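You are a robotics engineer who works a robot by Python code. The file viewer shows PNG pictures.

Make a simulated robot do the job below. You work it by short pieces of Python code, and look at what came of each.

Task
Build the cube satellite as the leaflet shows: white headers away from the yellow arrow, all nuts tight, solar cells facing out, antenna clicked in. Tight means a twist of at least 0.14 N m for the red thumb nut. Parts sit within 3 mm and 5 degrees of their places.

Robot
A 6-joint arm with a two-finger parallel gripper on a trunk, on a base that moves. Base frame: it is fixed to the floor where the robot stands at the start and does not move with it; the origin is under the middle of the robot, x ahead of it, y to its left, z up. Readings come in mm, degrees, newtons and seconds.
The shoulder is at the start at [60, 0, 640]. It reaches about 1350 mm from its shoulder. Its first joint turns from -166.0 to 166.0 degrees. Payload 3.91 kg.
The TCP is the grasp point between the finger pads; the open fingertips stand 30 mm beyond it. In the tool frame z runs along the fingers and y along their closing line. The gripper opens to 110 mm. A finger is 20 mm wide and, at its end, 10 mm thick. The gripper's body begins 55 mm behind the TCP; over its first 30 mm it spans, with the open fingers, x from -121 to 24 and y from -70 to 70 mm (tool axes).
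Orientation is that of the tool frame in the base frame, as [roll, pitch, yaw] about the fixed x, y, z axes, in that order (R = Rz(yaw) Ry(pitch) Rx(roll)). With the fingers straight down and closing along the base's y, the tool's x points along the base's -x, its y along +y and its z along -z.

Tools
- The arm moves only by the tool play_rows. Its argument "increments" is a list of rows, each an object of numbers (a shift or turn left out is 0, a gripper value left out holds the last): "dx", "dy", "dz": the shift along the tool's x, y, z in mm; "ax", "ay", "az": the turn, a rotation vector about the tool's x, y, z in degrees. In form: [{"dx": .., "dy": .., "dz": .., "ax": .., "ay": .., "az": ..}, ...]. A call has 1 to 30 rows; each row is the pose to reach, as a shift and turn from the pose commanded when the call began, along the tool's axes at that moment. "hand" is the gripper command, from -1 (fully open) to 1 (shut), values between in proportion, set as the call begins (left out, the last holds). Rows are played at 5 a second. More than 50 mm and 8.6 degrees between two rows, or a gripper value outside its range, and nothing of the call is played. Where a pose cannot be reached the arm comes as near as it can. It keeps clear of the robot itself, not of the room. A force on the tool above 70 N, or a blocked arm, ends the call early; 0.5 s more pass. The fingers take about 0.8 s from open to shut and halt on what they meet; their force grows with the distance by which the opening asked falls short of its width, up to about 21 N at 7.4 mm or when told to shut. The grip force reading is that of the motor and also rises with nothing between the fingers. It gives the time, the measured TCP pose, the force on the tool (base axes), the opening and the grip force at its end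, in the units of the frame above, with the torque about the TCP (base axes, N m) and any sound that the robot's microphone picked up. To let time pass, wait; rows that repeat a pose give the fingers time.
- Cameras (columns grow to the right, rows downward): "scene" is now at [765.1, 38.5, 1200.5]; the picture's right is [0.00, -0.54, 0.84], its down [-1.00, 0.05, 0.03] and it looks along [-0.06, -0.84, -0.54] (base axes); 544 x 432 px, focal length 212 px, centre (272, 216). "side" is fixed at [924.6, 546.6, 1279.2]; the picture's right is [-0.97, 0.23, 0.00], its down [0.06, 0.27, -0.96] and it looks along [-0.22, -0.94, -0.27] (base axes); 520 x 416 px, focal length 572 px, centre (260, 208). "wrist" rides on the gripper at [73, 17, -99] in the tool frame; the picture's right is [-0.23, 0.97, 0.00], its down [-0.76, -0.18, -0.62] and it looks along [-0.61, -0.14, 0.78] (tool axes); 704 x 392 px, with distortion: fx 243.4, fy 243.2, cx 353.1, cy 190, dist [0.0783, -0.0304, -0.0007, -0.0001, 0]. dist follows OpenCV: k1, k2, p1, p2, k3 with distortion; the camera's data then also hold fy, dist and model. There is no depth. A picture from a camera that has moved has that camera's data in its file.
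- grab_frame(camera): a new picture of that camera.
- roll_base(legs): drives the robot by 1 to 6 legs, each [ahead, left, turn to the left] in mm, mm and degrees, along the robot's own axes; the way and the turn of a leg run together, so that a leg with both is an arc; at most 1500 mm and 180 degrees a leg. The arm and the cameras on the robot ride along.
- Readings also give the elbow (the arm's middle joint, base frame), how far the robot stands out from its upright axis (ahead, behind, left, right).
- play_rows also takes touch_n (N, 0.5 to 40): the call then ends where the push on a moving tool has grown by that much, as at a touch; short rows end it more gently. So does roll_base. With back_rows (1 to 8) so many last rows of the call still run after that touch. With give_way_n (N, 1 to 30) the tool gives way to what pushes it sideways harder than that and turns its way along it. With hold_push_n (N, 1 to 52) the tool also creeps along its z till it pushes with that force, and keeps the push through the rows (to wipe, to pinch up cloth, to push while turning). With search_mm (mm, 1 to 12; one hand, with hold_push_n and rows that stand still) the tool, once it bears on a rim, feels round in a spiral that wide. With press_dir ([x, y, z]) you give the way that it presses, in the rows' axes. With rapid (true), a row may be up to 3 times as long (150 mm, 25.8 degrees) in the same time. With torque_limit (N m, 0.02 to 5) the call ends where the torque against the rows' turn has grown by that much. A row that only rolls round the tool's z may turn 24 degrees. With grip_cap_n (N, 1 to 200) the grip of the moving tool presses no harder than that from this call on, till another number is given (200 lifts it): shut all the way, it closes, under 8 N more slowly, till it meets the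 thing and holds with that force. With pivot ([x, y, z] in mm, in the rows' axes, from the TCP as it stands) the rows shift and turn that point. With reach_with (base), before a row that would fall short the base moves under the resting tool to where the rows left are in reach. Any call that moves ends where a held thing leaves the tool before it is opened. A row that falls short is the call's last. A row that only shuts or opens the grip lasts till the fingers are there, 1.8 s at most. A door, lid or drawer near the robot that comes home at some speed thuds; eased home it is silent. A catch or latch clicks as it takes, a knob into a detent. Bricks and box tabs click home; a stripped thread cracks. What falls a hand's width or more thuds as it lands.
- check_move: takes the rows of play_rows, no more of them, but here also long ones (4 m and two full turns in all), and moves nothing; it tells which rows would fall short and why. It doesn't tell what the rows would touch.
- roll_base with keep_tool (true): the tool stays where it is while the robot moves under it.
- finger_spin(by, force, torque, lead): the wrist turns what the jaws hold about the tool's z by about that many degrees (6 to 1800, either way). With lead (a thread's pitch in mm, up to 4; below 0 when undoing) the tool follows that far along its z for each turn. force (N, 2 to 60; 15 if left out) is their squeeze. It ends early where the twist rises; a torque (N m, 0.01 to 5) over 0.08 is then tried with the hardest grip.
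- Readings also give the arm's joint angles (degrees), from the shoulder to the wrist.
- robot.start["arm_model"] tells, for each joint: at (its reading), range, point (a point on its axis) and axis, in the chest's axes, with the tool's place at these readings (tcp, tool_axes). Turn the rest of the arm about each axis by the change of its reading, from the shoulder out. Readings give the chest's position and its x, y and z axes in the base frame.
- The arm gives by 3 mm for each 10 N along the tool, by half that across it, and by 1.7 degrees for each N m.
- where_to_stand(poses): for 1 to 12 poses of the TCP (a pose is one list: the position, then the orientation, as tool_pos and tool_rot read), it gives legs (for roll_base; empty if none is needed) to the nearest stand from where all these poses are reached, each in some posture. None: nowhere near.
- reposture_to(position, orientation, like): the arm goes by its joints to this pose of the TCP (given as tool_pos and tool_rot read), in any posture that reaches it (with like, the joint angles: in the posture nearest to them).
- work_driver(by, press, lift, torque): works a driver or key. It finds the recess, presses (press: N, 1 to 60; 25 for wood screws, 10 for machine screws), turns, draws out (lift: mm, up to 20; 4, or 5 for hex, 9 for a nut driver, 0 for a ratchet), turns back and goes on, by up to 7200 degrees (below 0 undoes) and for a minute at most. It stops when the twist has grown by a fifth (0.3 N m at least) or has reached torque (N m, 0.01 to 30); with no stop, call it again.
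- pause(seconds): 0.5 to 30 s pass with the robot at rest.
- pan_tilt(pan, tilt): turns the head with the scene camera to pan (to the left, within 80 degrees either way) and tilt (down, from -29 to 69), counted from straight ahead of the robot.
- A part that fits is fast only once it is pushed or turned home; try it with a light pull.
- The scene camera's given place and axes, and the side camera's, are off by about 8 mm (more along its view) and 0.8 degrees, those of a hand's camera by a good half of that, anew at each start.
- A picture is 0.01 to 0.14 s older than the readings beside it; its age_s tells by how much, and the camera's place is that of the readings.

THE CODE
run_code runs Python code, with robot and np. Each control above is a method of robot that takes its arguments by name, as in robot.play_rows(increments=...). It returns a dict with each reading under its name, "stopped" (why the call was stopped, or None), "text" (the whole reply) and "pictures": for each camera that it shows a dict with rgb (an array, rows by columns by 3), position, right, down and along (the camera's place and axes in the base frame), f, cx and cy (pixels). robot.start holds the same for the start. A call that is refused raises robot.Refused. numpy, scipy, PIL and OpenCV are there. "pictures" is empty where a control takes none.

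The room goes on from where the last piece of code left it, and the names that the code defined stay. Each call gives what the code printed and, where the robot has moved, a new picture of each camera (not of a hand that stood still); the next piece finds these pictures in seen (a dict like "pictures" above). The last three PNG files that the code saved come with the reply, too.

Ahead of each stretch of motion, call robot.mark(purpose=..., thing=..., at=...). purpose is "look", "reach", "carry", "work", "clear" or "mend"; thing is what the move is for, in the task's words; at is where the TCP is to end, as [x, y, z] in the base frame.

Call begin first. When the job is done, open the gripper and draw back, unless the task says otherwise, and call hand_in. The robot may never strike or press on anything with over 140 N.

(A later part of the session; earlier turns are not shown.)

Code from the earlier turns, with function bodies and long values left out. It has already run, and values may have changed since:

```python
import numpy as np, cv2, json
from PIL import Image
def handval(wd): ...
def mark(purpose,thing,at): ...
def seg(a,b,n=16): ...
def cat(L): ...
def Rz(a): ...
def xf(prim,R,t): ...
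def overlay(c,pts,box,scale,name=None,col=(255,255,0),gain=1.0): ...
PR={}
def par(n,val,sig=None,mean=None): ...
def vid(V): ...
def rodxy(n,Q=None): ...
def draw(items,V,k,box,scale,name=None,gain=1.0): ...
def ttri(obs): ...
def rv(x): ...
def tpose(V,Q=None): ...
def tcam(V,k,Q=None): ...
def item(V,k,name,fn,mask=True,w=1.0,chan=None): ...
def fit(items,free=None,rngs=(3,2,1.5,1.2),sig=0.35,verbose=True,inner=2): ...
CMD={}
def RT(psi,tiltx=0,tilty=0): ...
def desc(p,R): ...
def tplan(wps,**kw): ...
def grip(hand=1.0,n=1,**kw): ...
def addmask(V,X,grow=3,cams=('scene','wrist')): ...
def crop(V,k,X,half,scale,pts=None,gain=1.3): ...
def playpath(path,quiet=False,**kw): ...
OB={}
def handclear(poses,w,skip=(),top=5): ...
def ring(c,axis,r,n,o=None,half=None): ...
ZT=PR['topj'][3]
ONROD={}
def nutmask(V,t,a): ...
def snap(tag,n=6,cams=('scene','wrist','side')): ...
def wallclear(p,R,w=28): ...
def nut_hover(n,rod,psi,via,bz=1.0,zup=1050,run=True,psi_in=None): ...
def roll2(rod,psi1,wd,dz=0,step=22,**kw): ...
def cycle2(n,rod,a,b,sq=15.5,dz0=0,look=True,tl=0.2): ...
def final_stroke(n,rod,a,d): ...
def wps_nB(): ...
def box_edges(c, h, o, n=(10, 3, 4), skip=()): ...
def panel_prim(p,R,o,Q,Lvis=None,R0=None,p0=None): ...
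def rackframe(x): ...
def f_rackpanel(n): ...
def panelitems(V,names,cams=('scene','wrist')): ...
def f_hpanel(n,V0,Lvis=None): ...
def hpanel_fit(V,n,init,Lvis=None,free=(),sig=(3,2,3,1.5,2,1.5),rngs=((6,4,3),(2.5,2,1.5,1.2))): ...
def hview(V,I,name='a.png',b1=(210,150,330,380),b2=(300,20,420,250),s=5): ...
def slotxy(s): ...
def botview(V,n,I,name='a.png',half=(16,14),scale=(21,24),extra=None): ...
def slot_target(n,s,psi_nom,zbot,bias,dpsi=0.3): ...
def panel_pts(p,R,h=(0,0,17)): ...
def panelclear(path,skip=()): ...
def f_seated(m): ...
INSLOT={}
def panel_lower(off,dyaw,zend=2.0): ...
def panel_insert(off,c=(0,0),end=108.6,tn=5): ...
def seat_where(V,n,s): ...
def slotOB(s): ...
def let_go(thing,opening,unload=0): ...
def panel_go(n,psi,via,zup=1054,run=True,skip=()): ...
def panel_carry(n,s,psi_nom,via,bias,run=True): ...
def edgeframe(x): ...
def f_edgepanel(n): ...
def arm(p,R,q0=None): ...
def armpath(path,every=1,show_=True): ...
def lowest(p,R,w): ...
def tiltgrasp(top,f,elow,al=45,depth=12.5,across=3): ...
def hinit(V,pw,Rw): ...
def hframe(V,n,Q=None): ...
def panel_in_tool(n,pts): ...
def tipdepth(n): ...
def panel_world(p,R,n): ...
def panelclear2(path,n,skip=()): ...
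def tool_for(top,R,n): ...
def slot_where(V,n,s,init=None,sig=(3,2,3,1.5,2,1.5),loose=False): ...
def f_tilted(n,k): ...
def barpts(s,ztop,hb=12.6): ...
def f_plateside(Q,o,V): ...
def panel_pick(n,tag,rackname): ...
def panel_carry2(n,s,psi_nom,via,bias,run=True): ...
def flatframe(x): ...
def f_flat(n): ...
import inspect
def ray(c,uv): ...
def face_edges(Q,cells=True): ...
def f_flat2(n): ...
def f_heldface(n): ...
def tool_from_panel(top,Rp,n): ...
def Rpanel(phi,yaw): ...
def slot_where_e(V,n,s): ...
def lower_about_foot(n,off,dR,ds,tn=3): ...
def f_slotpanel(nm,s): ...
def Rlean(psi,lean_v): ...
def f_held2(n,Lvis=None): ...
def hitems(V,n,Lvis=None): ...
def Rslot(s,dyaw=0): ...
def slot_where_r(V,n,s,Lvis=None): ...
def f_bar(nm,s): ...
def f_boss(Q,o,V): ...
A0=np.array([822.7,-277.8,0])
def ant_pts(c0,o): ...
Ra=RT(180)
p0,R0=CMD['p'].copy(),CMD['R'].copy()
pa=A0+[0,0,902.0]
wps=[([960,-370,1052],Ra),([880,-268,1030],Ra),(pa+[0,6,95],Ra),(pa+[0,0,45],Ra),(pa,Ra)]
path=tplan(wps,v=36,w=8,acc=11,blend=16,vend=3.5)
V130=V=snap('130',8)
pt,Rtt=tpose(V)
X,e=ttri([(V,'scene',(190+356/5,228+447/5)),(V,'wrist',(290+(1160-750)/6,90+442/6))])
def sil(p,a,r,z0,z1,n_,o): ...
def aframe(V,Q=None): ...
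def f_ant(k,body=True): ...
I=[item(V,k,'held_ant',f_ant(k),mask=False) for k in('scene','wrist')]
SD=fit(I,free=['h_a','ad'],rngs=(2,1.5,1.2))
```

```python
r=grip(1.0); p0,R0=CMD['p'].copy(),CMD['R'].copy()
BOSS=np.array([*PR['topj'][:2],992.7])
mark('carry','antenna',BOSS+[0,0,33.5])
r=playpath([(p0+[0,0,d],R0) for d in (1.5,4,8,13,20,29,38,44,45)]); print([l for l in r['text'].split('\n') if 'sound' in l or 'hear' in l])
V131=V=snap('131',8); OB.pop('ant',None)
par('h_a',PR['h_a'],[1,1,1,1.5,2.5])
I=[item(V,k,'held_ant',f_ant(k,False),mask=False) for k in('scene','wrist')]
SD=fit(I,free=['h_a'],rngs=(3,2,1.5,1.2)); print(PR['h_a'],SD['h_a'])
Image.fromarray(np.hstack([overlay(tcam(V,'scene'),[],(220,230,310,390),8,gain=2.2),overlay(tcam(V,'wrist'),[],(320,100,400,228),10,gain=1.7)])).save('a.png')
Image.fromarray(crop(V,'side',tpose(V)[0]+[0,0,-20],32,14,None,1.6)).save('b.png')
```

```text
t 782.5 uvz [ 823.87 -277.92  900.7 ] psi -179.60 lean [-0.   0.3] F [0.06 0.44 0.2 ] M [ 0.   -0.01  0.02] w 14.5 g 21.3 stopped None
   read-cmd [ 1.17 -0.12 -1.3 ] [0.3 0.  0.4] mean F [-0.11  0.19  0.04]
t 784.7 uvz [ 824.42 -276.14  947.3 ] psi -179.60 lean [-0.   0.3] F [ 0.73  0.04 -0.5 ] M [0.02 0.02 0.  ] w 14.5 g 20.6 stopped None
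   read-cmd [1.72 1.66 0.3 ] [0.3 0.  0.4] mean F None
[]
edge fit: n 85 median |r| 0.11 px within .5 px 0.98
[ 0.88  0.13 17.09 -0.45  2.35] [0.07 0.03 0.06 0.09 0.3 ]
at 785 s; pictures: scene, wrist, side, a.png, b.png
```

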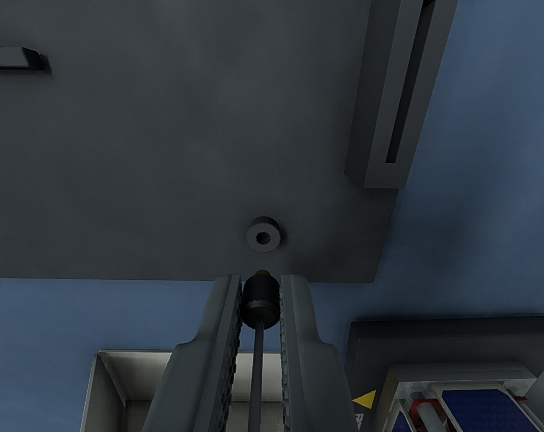

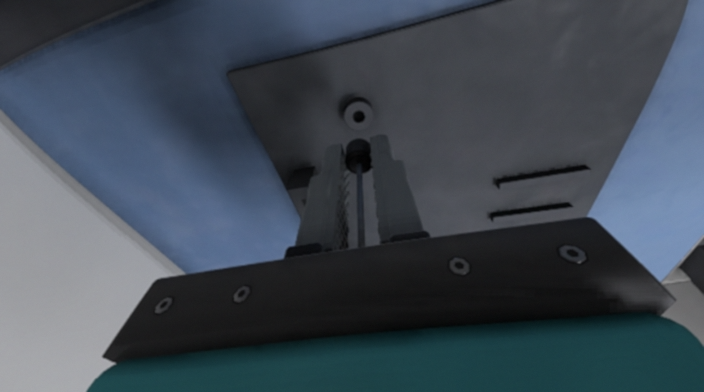

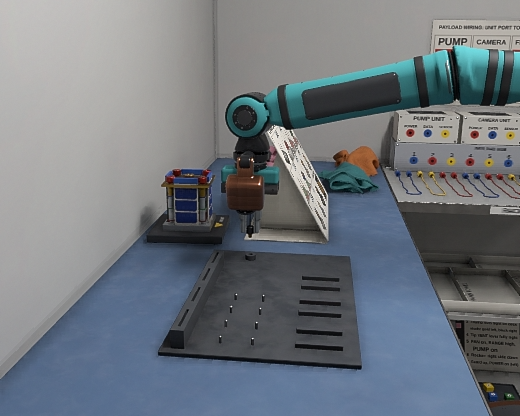

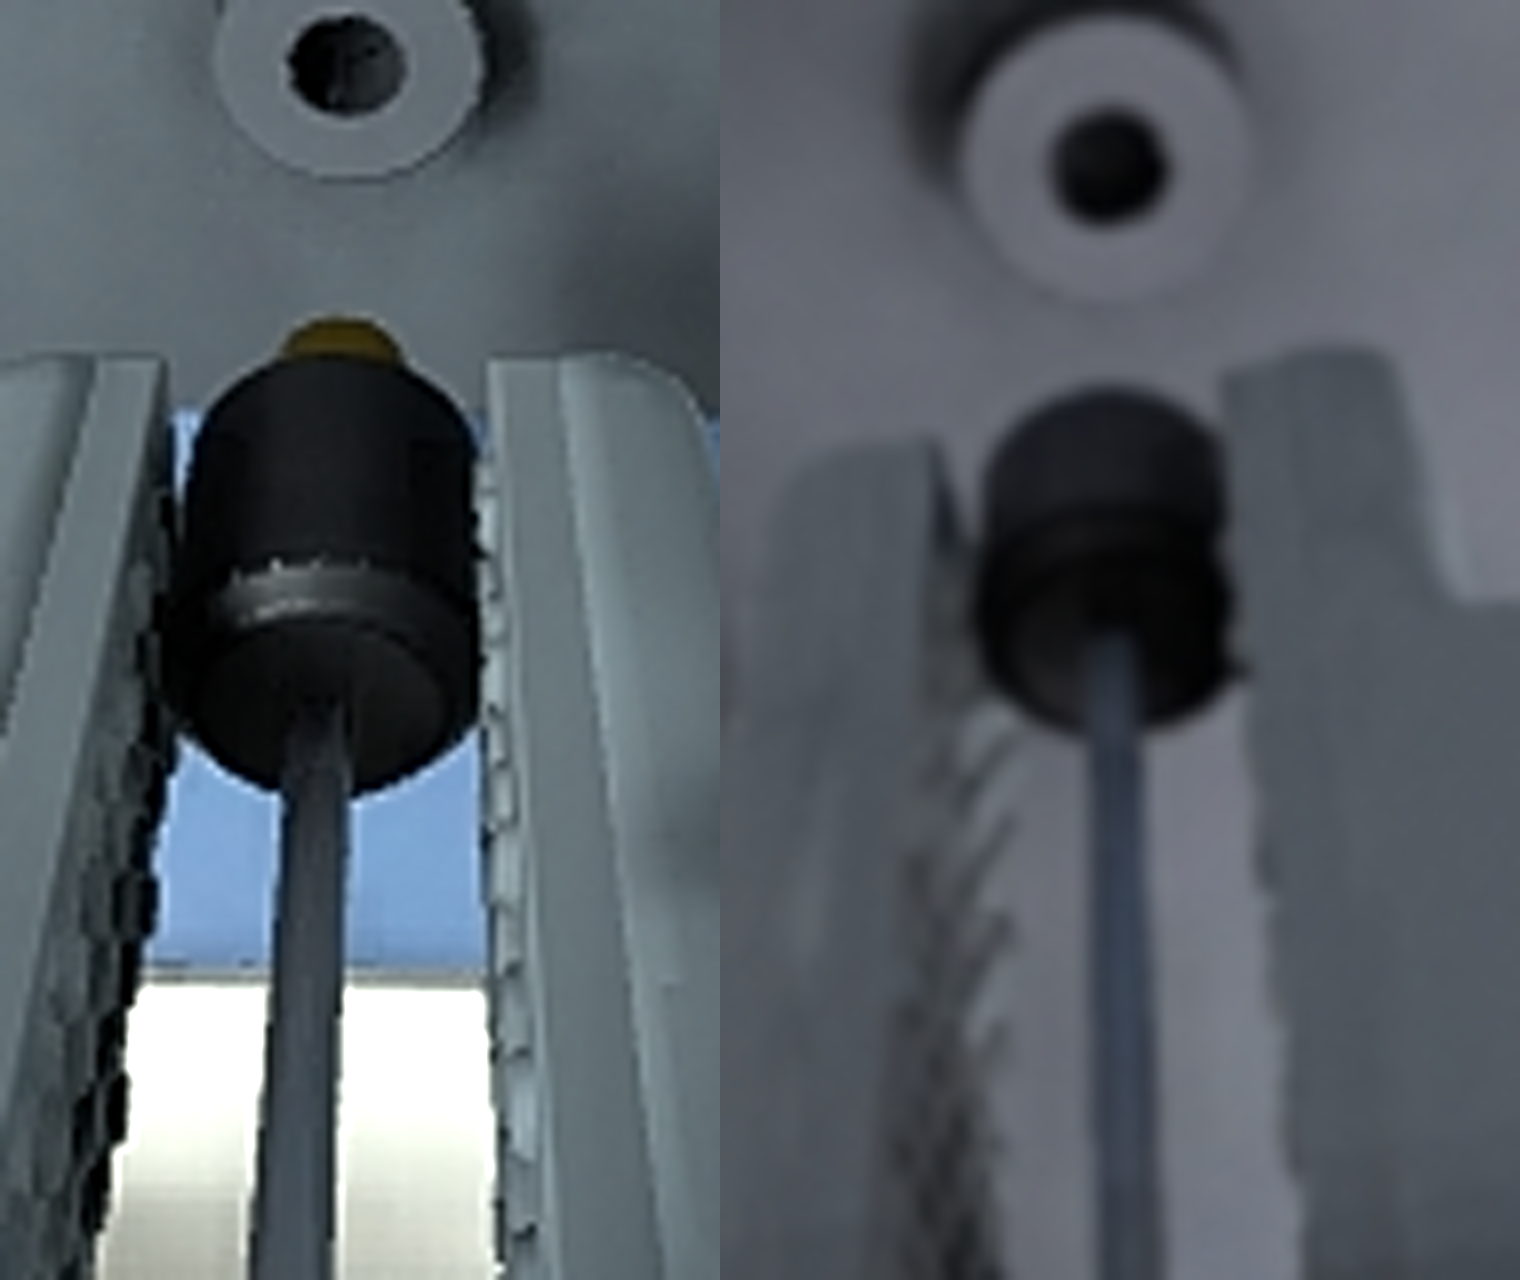

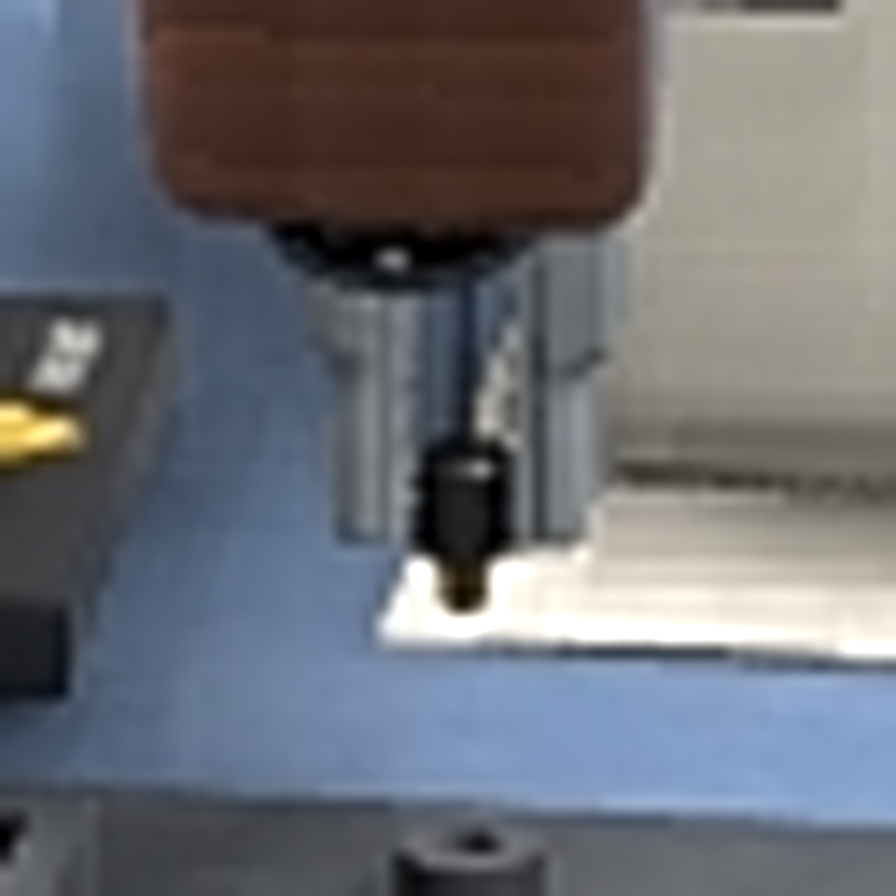

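```python
par('plug',[3.8,8.5],[.3,1.5])
def f_ant2(k,plug=True):
    def f(Q,o,V):
        p,a=aframe(V,Q); rb,rt,ch,hb,rw=Q['ad']; rp,lp=Q['plug']
        E=sil(p,a,rw,-32 if k=='scene' else -40,-9,12,o)+[ring(p+a*ch,a,rb,12,o,(125,235)),ring(p+a*hb,a,rb,12,o,(-60,60))]
        if k=='scene': E+=[ring(p+a*ch,a,rb,8,o,(-50,50))]
        if k=='scene' and plug: E+=[ring(p+a*(hb+lp),a,rp,10,o,(-70,70))]
        return cat(E)
    return f
par('ad',PR['ad'],[.3,.5,.5,1,.2]); par('h_a',[*PR['h_a'][:4],1.0],[1,1,1,1.5,3])
I=[item(V,k,'held_ant',f_ant2(k),mask=False) for k in('scene','wrist')]
SD=fit(I,free=['h_a','ad','plug'],rngs=(2.5,2,1.5,1.2)); print(PR['h_a'],SD['h_a'],PR['ad'],SD['ad'],PR['plug'],SD['plug'])
Image.fromarray(np.hstack([draw(I,V,'scene',(230,260,295,345),14,gain=2.2),draw(I,V,'wrist',(335,125,385,184),20,gain=1.9)[:1180]][:1])).save('a.png')
Image.fromarray(draw(I,V,'wrist',(335,125,385,184),18,gain=2.2)).save('b.png')
# holder seen in the same pictures, against the antenna's place before the grip
par('hold',[823.2,-279.5,868.0],[2,2,2])
def f_hold(Q,o,V): return cat([ring(Q['hold'],np.array([0,0,-1.]),11.0,24,o,(60,300)),ring(Q['hold'],np.array([0,0,-1.]),4.7,14,o)])
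J=[item(V,k,'hold',f_hold,mask=False) for k in('scene','wrist')]; fit(J,free=['hold'],rngs=(4,3,2,1.5)); print(PR['hold'])
```

```text
edge fit: n 108 median |r| 0.15 px within .5 px 0.94
[ 0.68  0.1  16.75 -0.35  1.52] [0.09 0.03 0.41 0.09 0.44] [ 7.37  5.91  1.6  16.53  1.47] [0.07 0.5  0.41 0.43 0.02] [3.8  7.62] [0.17 0.32]
edge fit: n 71 median |r| 0.40 px within .5 px 0.65
[ 822.59 -279.31  867.17]
at 785 s; pictures: a.png, b.png
```

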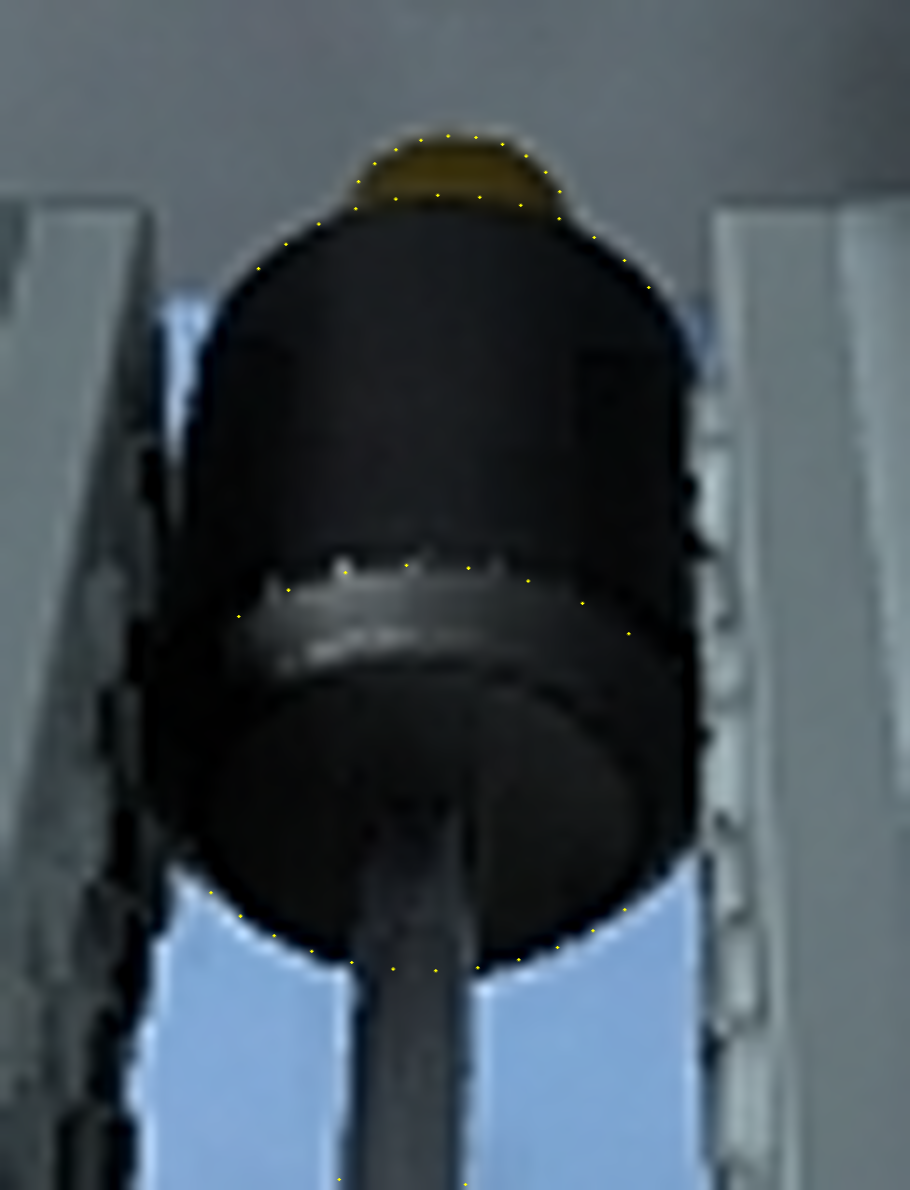

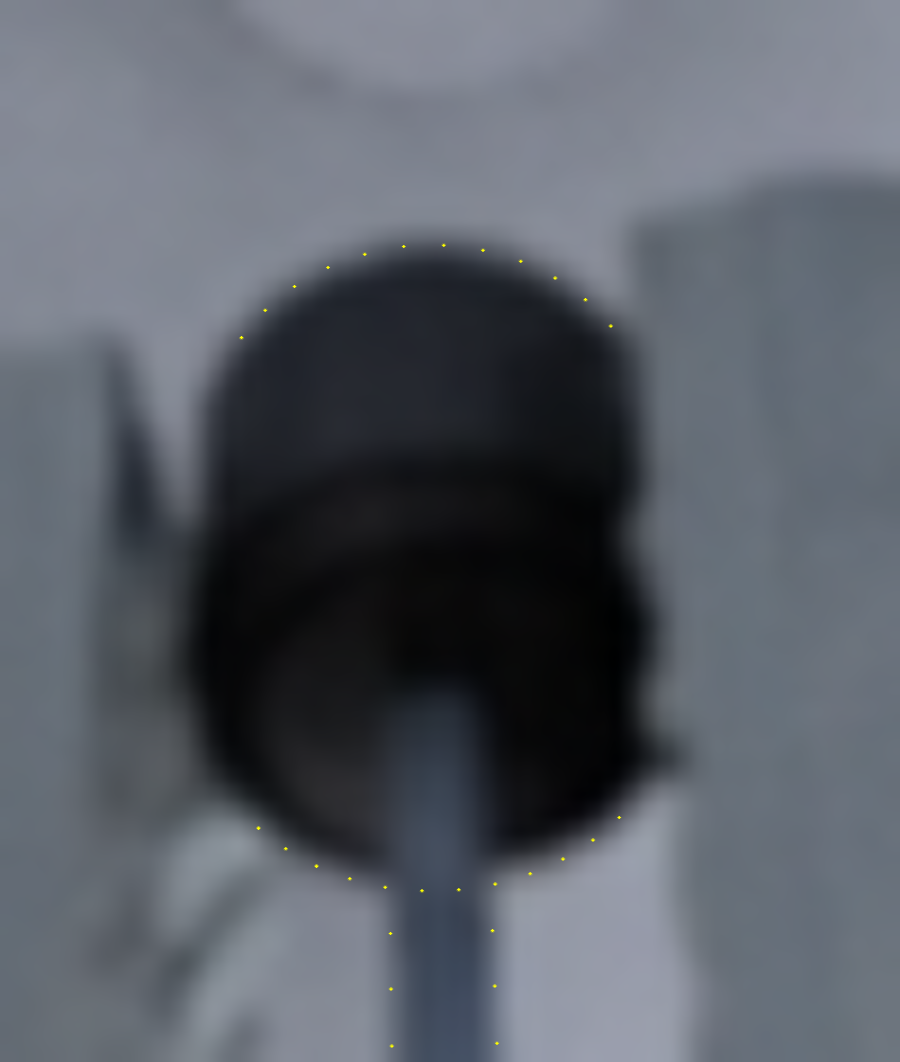

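```python
LP=9.3
def plugtip_tool(): 
    h=PR['h_a']; return h[:3]+rv([h[3],h[4],0])[:,2]*(PR['ad'][3]+LP)
Rh=rv([-0.3,0,0])@RT(180.5)@rv([0.2,-1.0,0])
ph=BOSS+[0,0,5.5]-Rh@plugtip_tool()-[2.2,1.5,-1.0]; print(ph,plugtip_tool())
wps=[([845,-272,1005],RT(180)),([905,-290,1050],RT(180)),([965,-385,1062],Rh),([ph[0],ph[1],1060],Rh),(ph,Rh)]
path=tplan(wps,v=32,w=8,acc=10,blend=14,vend=3)
print(len(path),handclear(path,15,top=5)); armpath(path)
mark('carry','antenna',ph)
r=playpath(path+[path[-1]]*2)
V132=V=snap('132',8)
def boss_where(V,plug=True):
    par('h_a',PR['h_a'],[1,.5,1,1,1.0]); p,a=aframe(V)
    for m in ONROD: nutmask(V,np.array([*rodxy(m),ONROD[m]]),np.array([0,0,-1.]))
    for m in INSLOT:
        c=slotxy(m); Rk=Rz(PR['topj'][2]+{'back':0,'left':90,'front':180,'right':270}[m]); addmask(V,np.array([[*c,ZT]+Rk@[x,y,z] for x in(-3.5,3.5) for y in(-28,28) for z in(0,INSLOT[m]-ZT)]),2)
    J=[item(V,k,'held_nut'+m,f_seated(m)) for m in ONROD for k in('scene','wrist')]
    def f_b(Q,o,V): 
        dn=np.array([0,0,-1.]); return cat([ring(BOSS,dn,12.0,20,o,(-70,70))]+([ring(BOSS,dn,4.2,10,o,(-100,100))] if plug else []))
    J+=[item(V,k,'held_boss',f_b,w=2) for k in('scene','wrist')]+[item(V,k,'held_bar'+s,f_bar('bar_'+s,s)) for s in('front','back') for k in('scene',)]
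    fr=['nz_'+vid(V),'head_v'+vid(V)]
    fit(J,free=fr[:1],rngs=(5,3,2),verbose=False); fit(J,free=fr,rngs=(2,1.5),verbose=False)
    I=[item(V,k,'held_ant',f_ant2(k,plug),mask=False) for k in('scene','wrist')]
    fit(I,free=['h_a'],rngs=(2.5,1.5),verbose=False); fit(I+J,free=fr+['h_a'],rngs=(1.5,1.2))
    p,a=aframe(V); tip=p+a*(PR['ad'][3]+LP); pt,Rtt=tpose(V)
    print('tool',desc(pt,Rtt),'seen-cmd',pt-CMD['p'],'nz',PR[fr[0]],'head',PR[fr[1]]); print('in hand',PR['h_a'])
    print('plug tip - socket',tip-BOSS,'body foot - boss',p+a*PR['ad'][3]-BOSS,'lean',np.degrees(a[:2]))
    return tip-BOSS,I+J
off,I=boss_where(V)
Image.fromarray(np.hstack([draw(I,V,'scene',(215,205,315,345),9,gain=1.8),draw(I,V,'wrist',(320,95,400,200),12,gain=1.5)])).save('a.png')
```

```text
[ 984.76 -449.18 1041.78] [ 1.37  0.26 42.57]
18 topj/tip 19.5, nutFL/tip 25.9, nutFR/tip 26.9, nutBL/tip 28.8, nutBR/tip 28.9
joints min [  27.    4.    0.   60.    0.   78. -109.] max [ 38.  24.   0.  98.   1.  96. -98.] largest step [2. 3. 0. 5. 0. 3. 2.] forearm: wall 74, leaflet 75, topj 194, nutFL 194
t 789.0 uvz [ 986.32 -447.47 1040.3 ] psi -179.30 lean [0.19 0.8 ] F [-0.09 -0.03 -0.9 ] M [ 0.   -0.01 -0.01] w 14.5 g 20.8 stopped None
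   read-cmd [ 1.56  1.72 -1.48] [ 0.1 -0.   0.2] mean F [ 0.22  0.21 -0.44]
edge fit: n 391 median |r| 0.25 px within .5 px 0.74
tool [ 987.21 -446.73 1040.  ] psi -179.32 lean [0.22 0.88] seen-cmd [ 2.45  2.45 -1.78] nz [ 0.87  1.54  0.3   0.05 -0.04 -0.06] head [ 1.9   1.27  0.89 -0.   -0.28  0.01]
in hand [ 1.15  0.32 16.76 -0.31  0.9 ]
plug tip - socket [0.09 0.9  4.7 ] body foot - boss [ 0.1  0.9 14. ] lean [-0.08 -0.03]
at 789 s; pictures: scene, wrist, side, a.png
```

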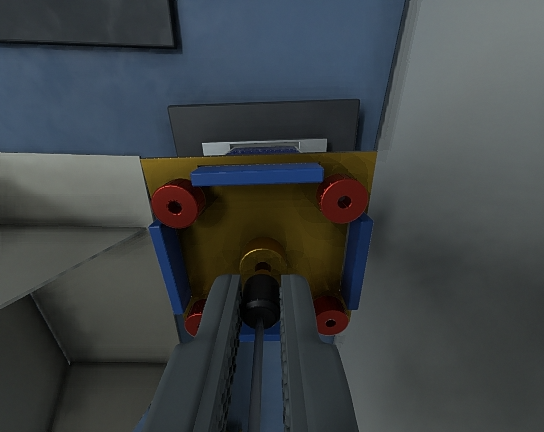

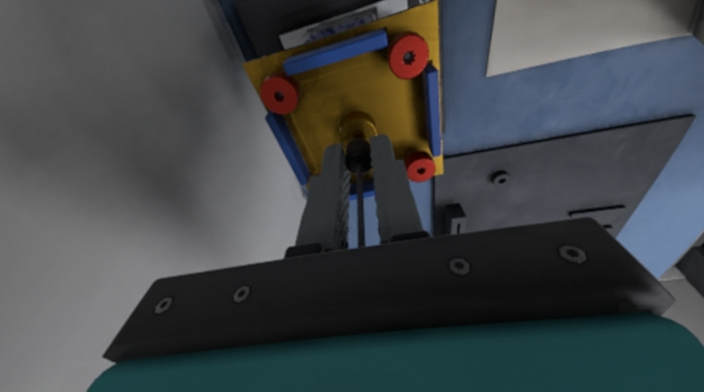

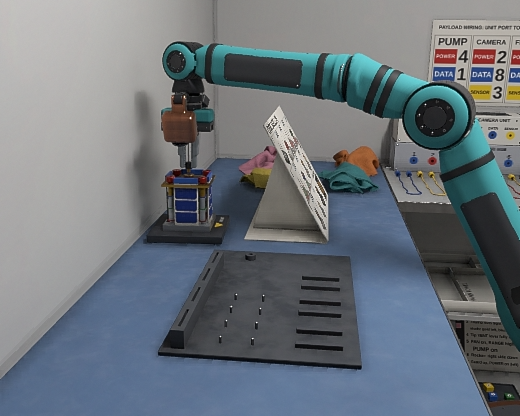

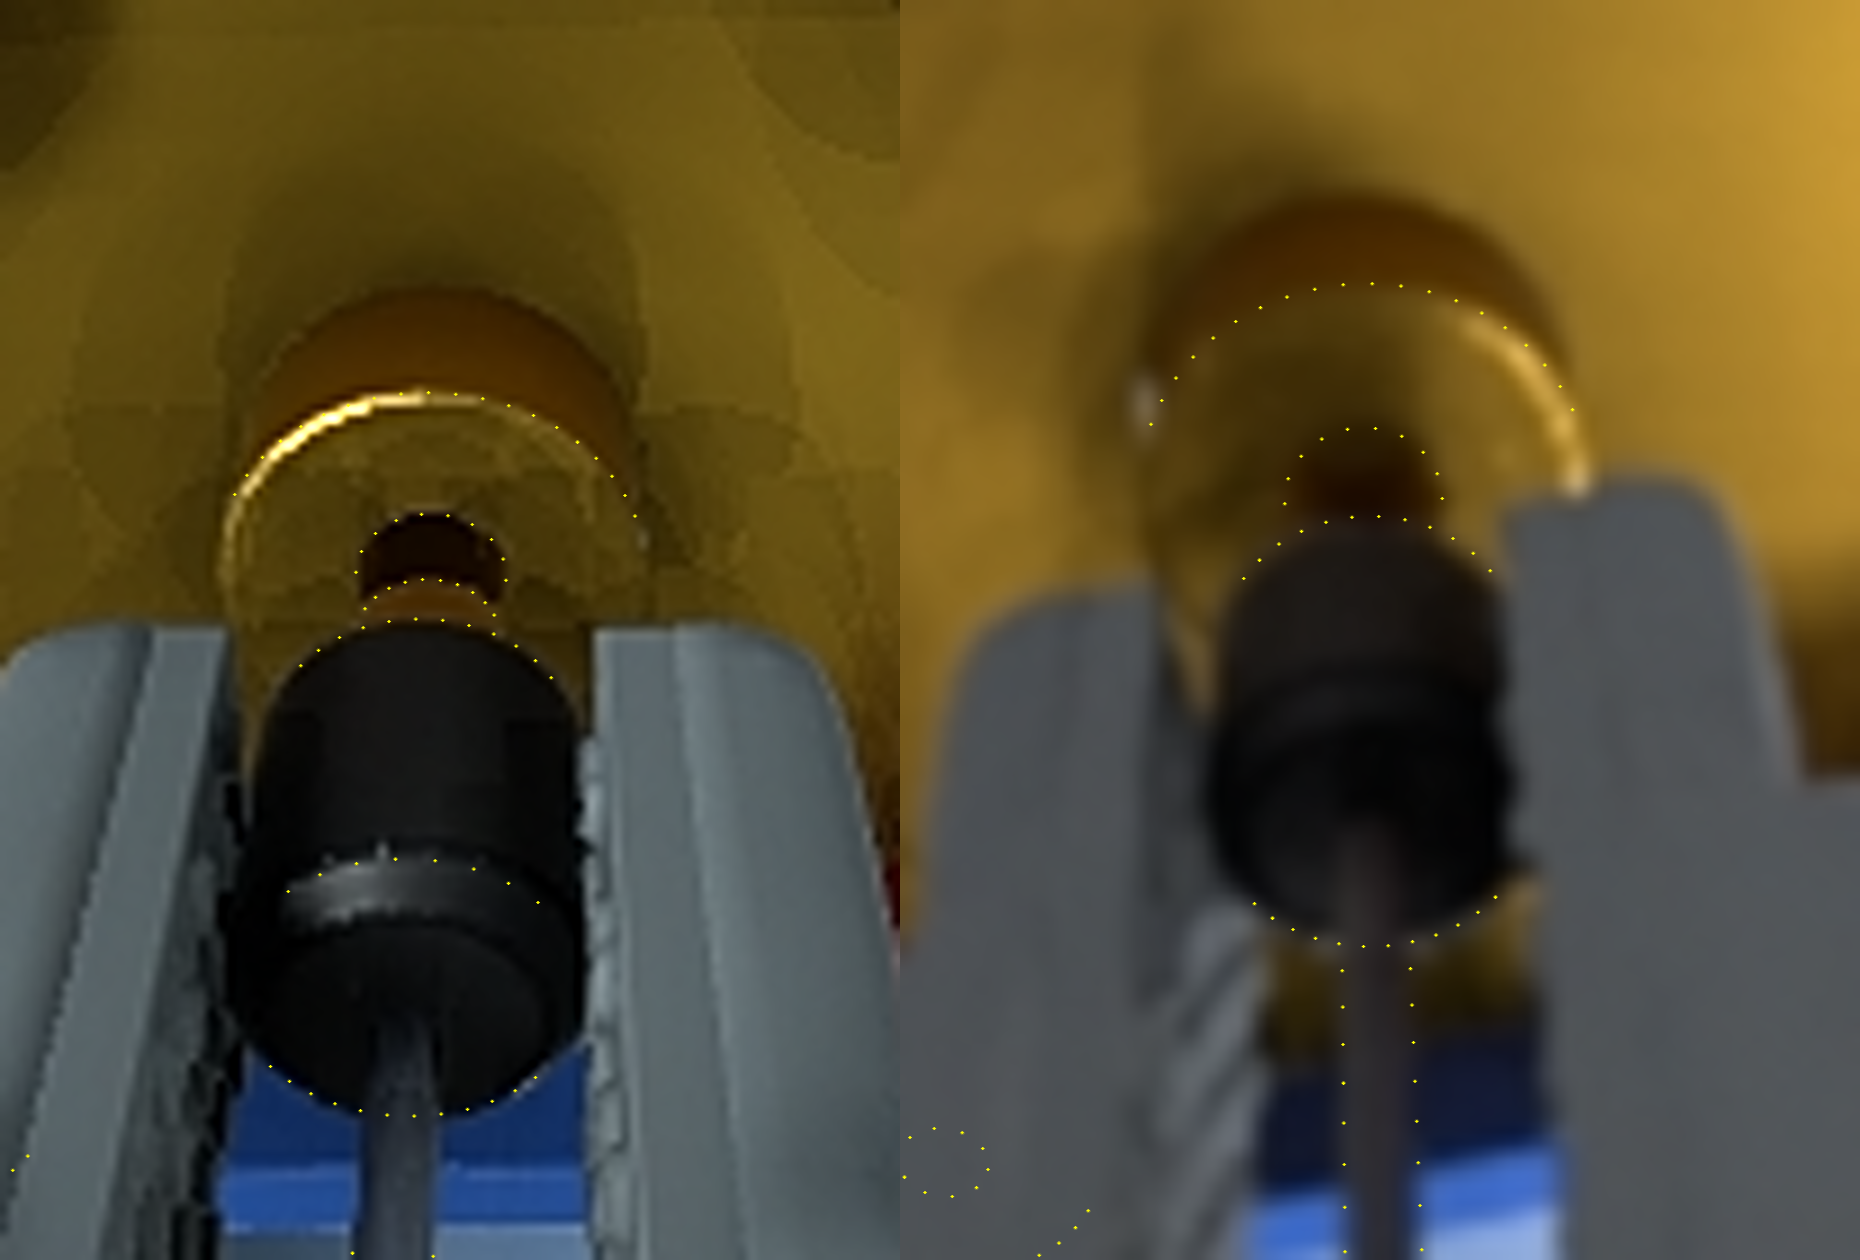

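```python
p0,R0=CMD['p'].copy(),CMD['R'].copy(); c_=np.array([-off[0],-off[1],0])
mark('work','antenna',p0+c_+[0,0,-14])
path=[(p0+c_+[0,0,-d],R0) for d in (1,2.5,4,5.3,6.6,7.9,9.2,10.5,11.7,12.8,13.8,14.7,15.5)]
r=playpath(path+[path[-1]],touch_n=4); print(r['text'][:900])
V133=V=snap('133',8)
off,I=boss_where(V,False)
Image.fromarray(np.hstack([overlay(tcam(V,'scene'),[],(215,215,315,345),9,gain=1.8),overlay(tcam(V,'wrist'),[],(320,100,400,190),13,gain=1.5)])).save('a.png')
```

```text
t 791.9 uvz [ 986.52 -449.3  1025.7 ] psi -179.30 lean [0.29 0.8 ] F [0.75 1.21 1.2 ] M [ 0.02 -0.03 -0.02] w 14.5 g 21.1 stopped None
   read-cmd [ 1.85  0.78 -0.58] [ 0.1 -0.1  0.2] mean F None
t: 791.9
tool_pos: [786.5, -746.0, 1025.7]
tool_rot: [-179.7, 0.8, -108.3]
contact_force: [1.1, 0.9, 1.2]
moment: [0.01, -0.03, -0.02]
width: 14.5
grasp_force: 21.1
joint angles: [37.9, 23.6, 0.0, 63.8, 0.9, 92.4, -109.6]
elbow: [350.3, -408.8, 1165.1]
joints allow a turn about the tool's z of: [280.0, -60.0]
robot x, y, heading: [64.0, -238.6, -0.1]
stands out: [784.0, 305.0, 305.0, 599.0]
chest position: [131.7, -241.4, 638.6]
chest axes: [[1.0, 0.0008, -0.0041], [-0.0008, 1.0, 0.0024], [0.0041, -0.0024, 1.0]]
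head pan, tilt: [-0.1, 23.9]
edge fit: n 342 median |r| 0.25 px within .5 px 0.77
tool [ 986.55 -447.94 1026.3 ] psi -179.32 lean [0.28 0.84] seen-cmd [1.88 2.14 0.01] nz [ 0.18  2.16  0.11  0.03 -0.   -0.08] head [ 1.87  0.52  0.59 -0.16 -0.19 -0.  ]
in hand [ 0.9   0.26 17.04 -0.37  1.51]
plug tip - socket [-0.51 -0.36 -9.29] body foot - boss [-0.49 -0.25  0.01] lean [-0.07 -0.68]
at 792 s; pictures: scene, wrist, side, a.png
```

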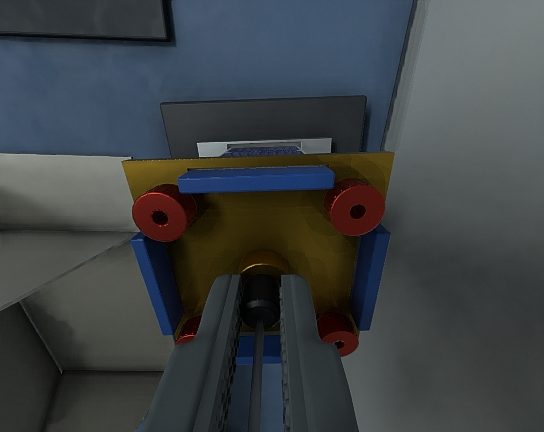

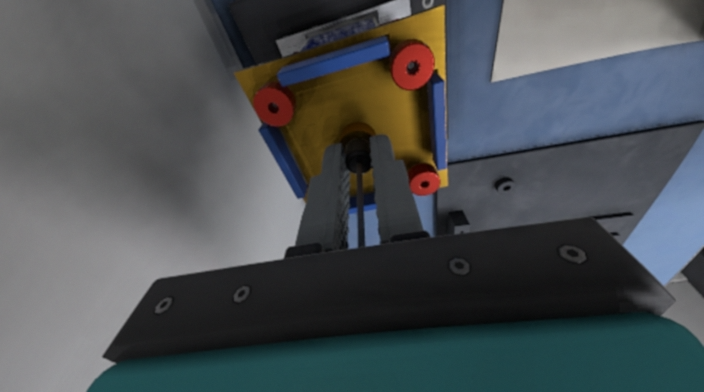

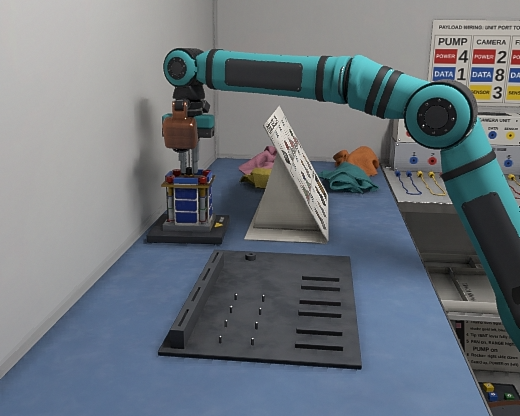

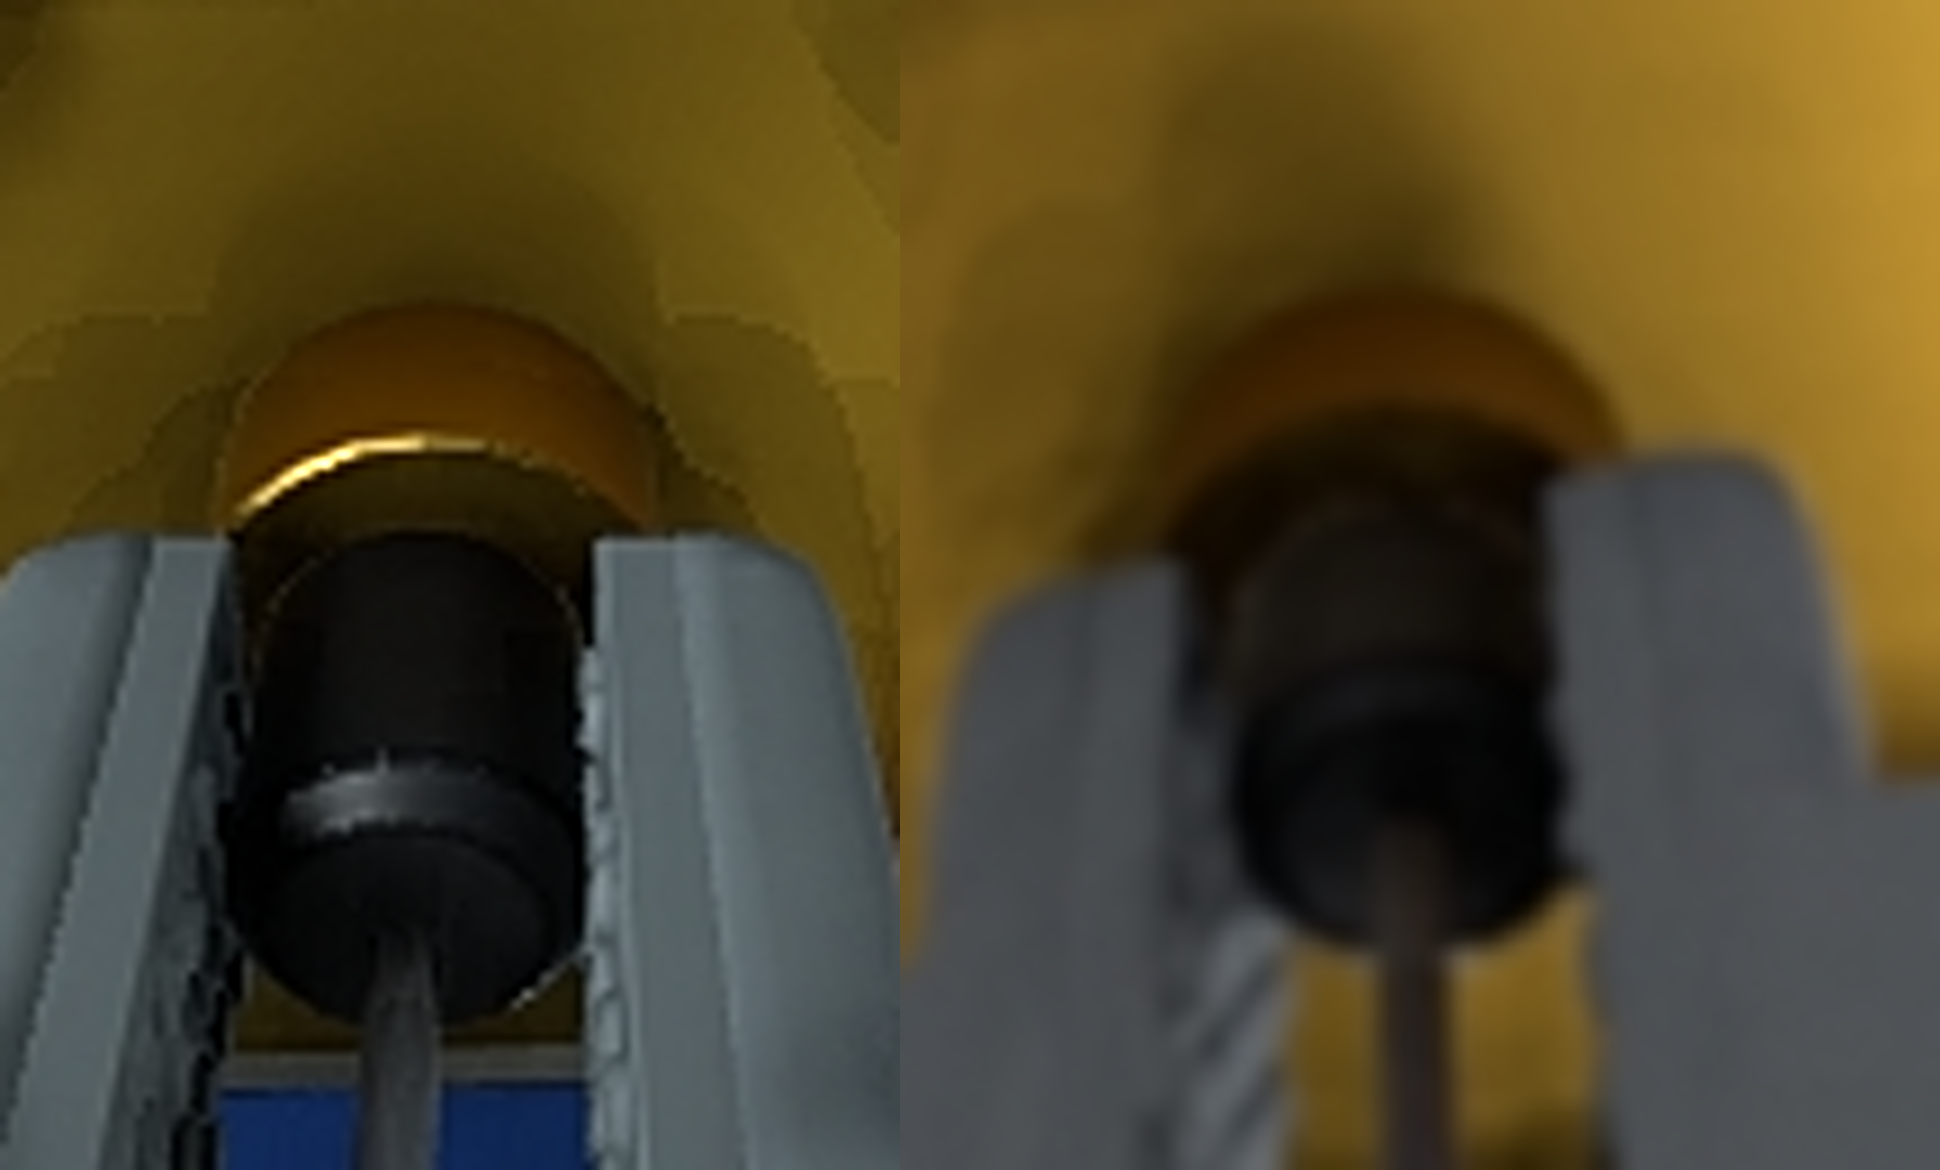

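```python
p0,R0=CMD['p'].copy(),CMD['R'].copy(); PANT=p0.copy()
mark('work','antenna',p0+[0,0,-1])
path=[(p0+[0.1,0.2,-d],R0) for d in (0.8,1.6,2.4,3.2,4.0,4.6)]
r=playpath(path+[path[-1]]*2,touch_n=16); print(r['text'][:420]); print({k:v for k,v in r.items() if 'sound' in k or 'hear' in k}, list(r.keys()))
```

```text
t 793.7 uvz [ 987.5  -448.43 1026.5 ] psi -179.20 lean [0.19 0.5 ] F [ 0.16 -0.47 10.8 ] M [-0.06  0.06  0.02] w 14.5 g 21.4 stopped None
   read-cmd [2.72 1.44 4.82] [-0.2 -0.   0.3] mean F [ 0.71 -1.54 10.68]
t: 793.7
tool_pos: [787.7, -745.5, 1026.5]
tool_rot: [-179.8, 0.5, -108.2]
contact_force: [0.0, -0.5, 10.8]
mean force: [0.17, -1.69, 10.68]
moment: [-0.04, 0.08, 0.02]
width: 14.5
grasp_force: 21.4
joint angles: [37.8, 23.7, 0.0, 63.8, 0.7, 92.3, -109.5]
elbow: [352.1, -411.9, 1163.6]
joints allow a turn about the tool's z of: [280.0, -60.0]
robot x, y, heading: [64.0, -238.6, -0.1]
stands out: [784.0, 305.0, 305.0,
{'heard': 'snap'} ['stopped', 'text', 't', 'tool_pos', 'tool_rot', 'contact_force', 'mean force', 'moment', 'width', 'grasp_force', 'joint angles', 'elbow', "joints allow a turn about the tool's z of", 'robot x, y, heading', 'stands out', 'chest position', 'chest axes', 'head pan, tilt', 'heard', 'pictures']
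at 794 s; pictures: scene, wrist, side
```

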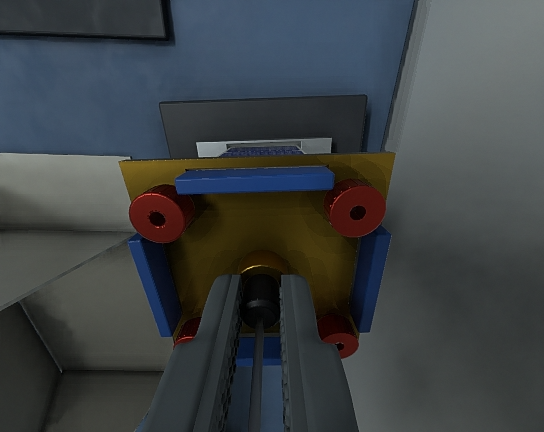

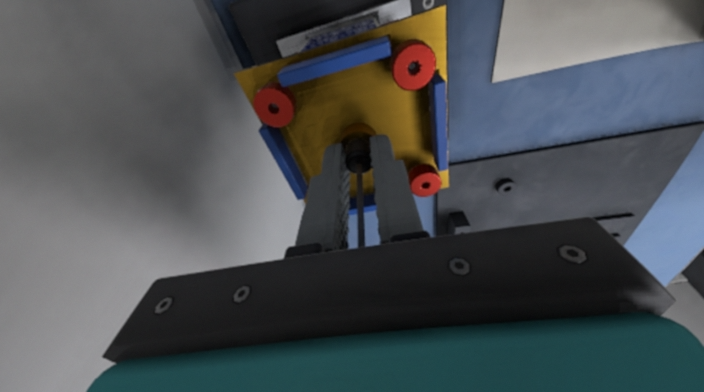

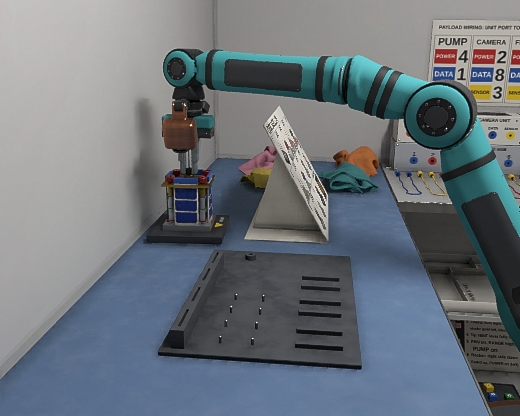

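```python
V134=snap('134',6); off,I=boss_where(V134,False)
R0=CMD['R'].copy()
path=[(PANT+[0.1,0.2,d],R0) for d in (-2.8,-1.2,0,0.7,1.2,1.2,1.2,1.2)]
r=playpath(path); print(r.get('heard'))
V135=V=snap('135',6); off,I=boss_where(V,False)
Image.fromarray(np.hstack([overlay(tcam(W_,'scene'),[],(215,225,315,345),9,gain=1.8) for W_ in (V134,V135)])).save('a.png')
```

```text
edge fit: n 338 median |r| 0.23 px within .5 px 0.78
tool [ 987.02 -447.87 1025.29] psi -179.31 lean [0.16 0.61] seen-cmd [2.25 2.   3.61] nz [ 0.33  1.48 -0.57  0.02  0.02 -0.09] head [ 2.04  0.51  0.65 -0.12 -0.25  0.03]
in hand [ 0.83  0.16 17.22 -0.42  1.76]
plug tip - socket [ -0.05  -0.51 -10.45] body foot - boss [-0.01 -0.32 -1.16] lean [-0.24 -1.16]
t 795.4 uvz [ 987.4  -448.47 1026.5 ] psi -179.20 lean [0.19 0.6 ] F [ 2.76 -0.64 -2.  ] M [-0.07 -0.02  0.01] w 14.5 g 21.8 stopped None
   read-cmd [ 2.63  1.41 -0.98] [-0.1 -0.   0.3] mean F [ 2.31 -1.32 -2.62]
None
edge fit: n 336 median |r| 0.23 px within .5 px 0.76
tool [ 987.01 -447.91 1025.35] psi -179.30 lean [0.17 0.68] seen-cmd [ 2.24  1.97 -2.13] nz [ 0.37  1.47 -0.55  0.02  0.01 -0.09] head [ 2.03  0.48  0.68 -0.12 -0.25  0.03]
in hand [ 0.81  0.13 17.24 -0.36  1.78]
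plug tip - socket [  0.01  -0.49 -10.42] body foot - boss [ 0.04 -0.31 -1.12] lean [-0.18 -1.1 ]
at 795 s; pictures: scene, wrist, side, a.png
```

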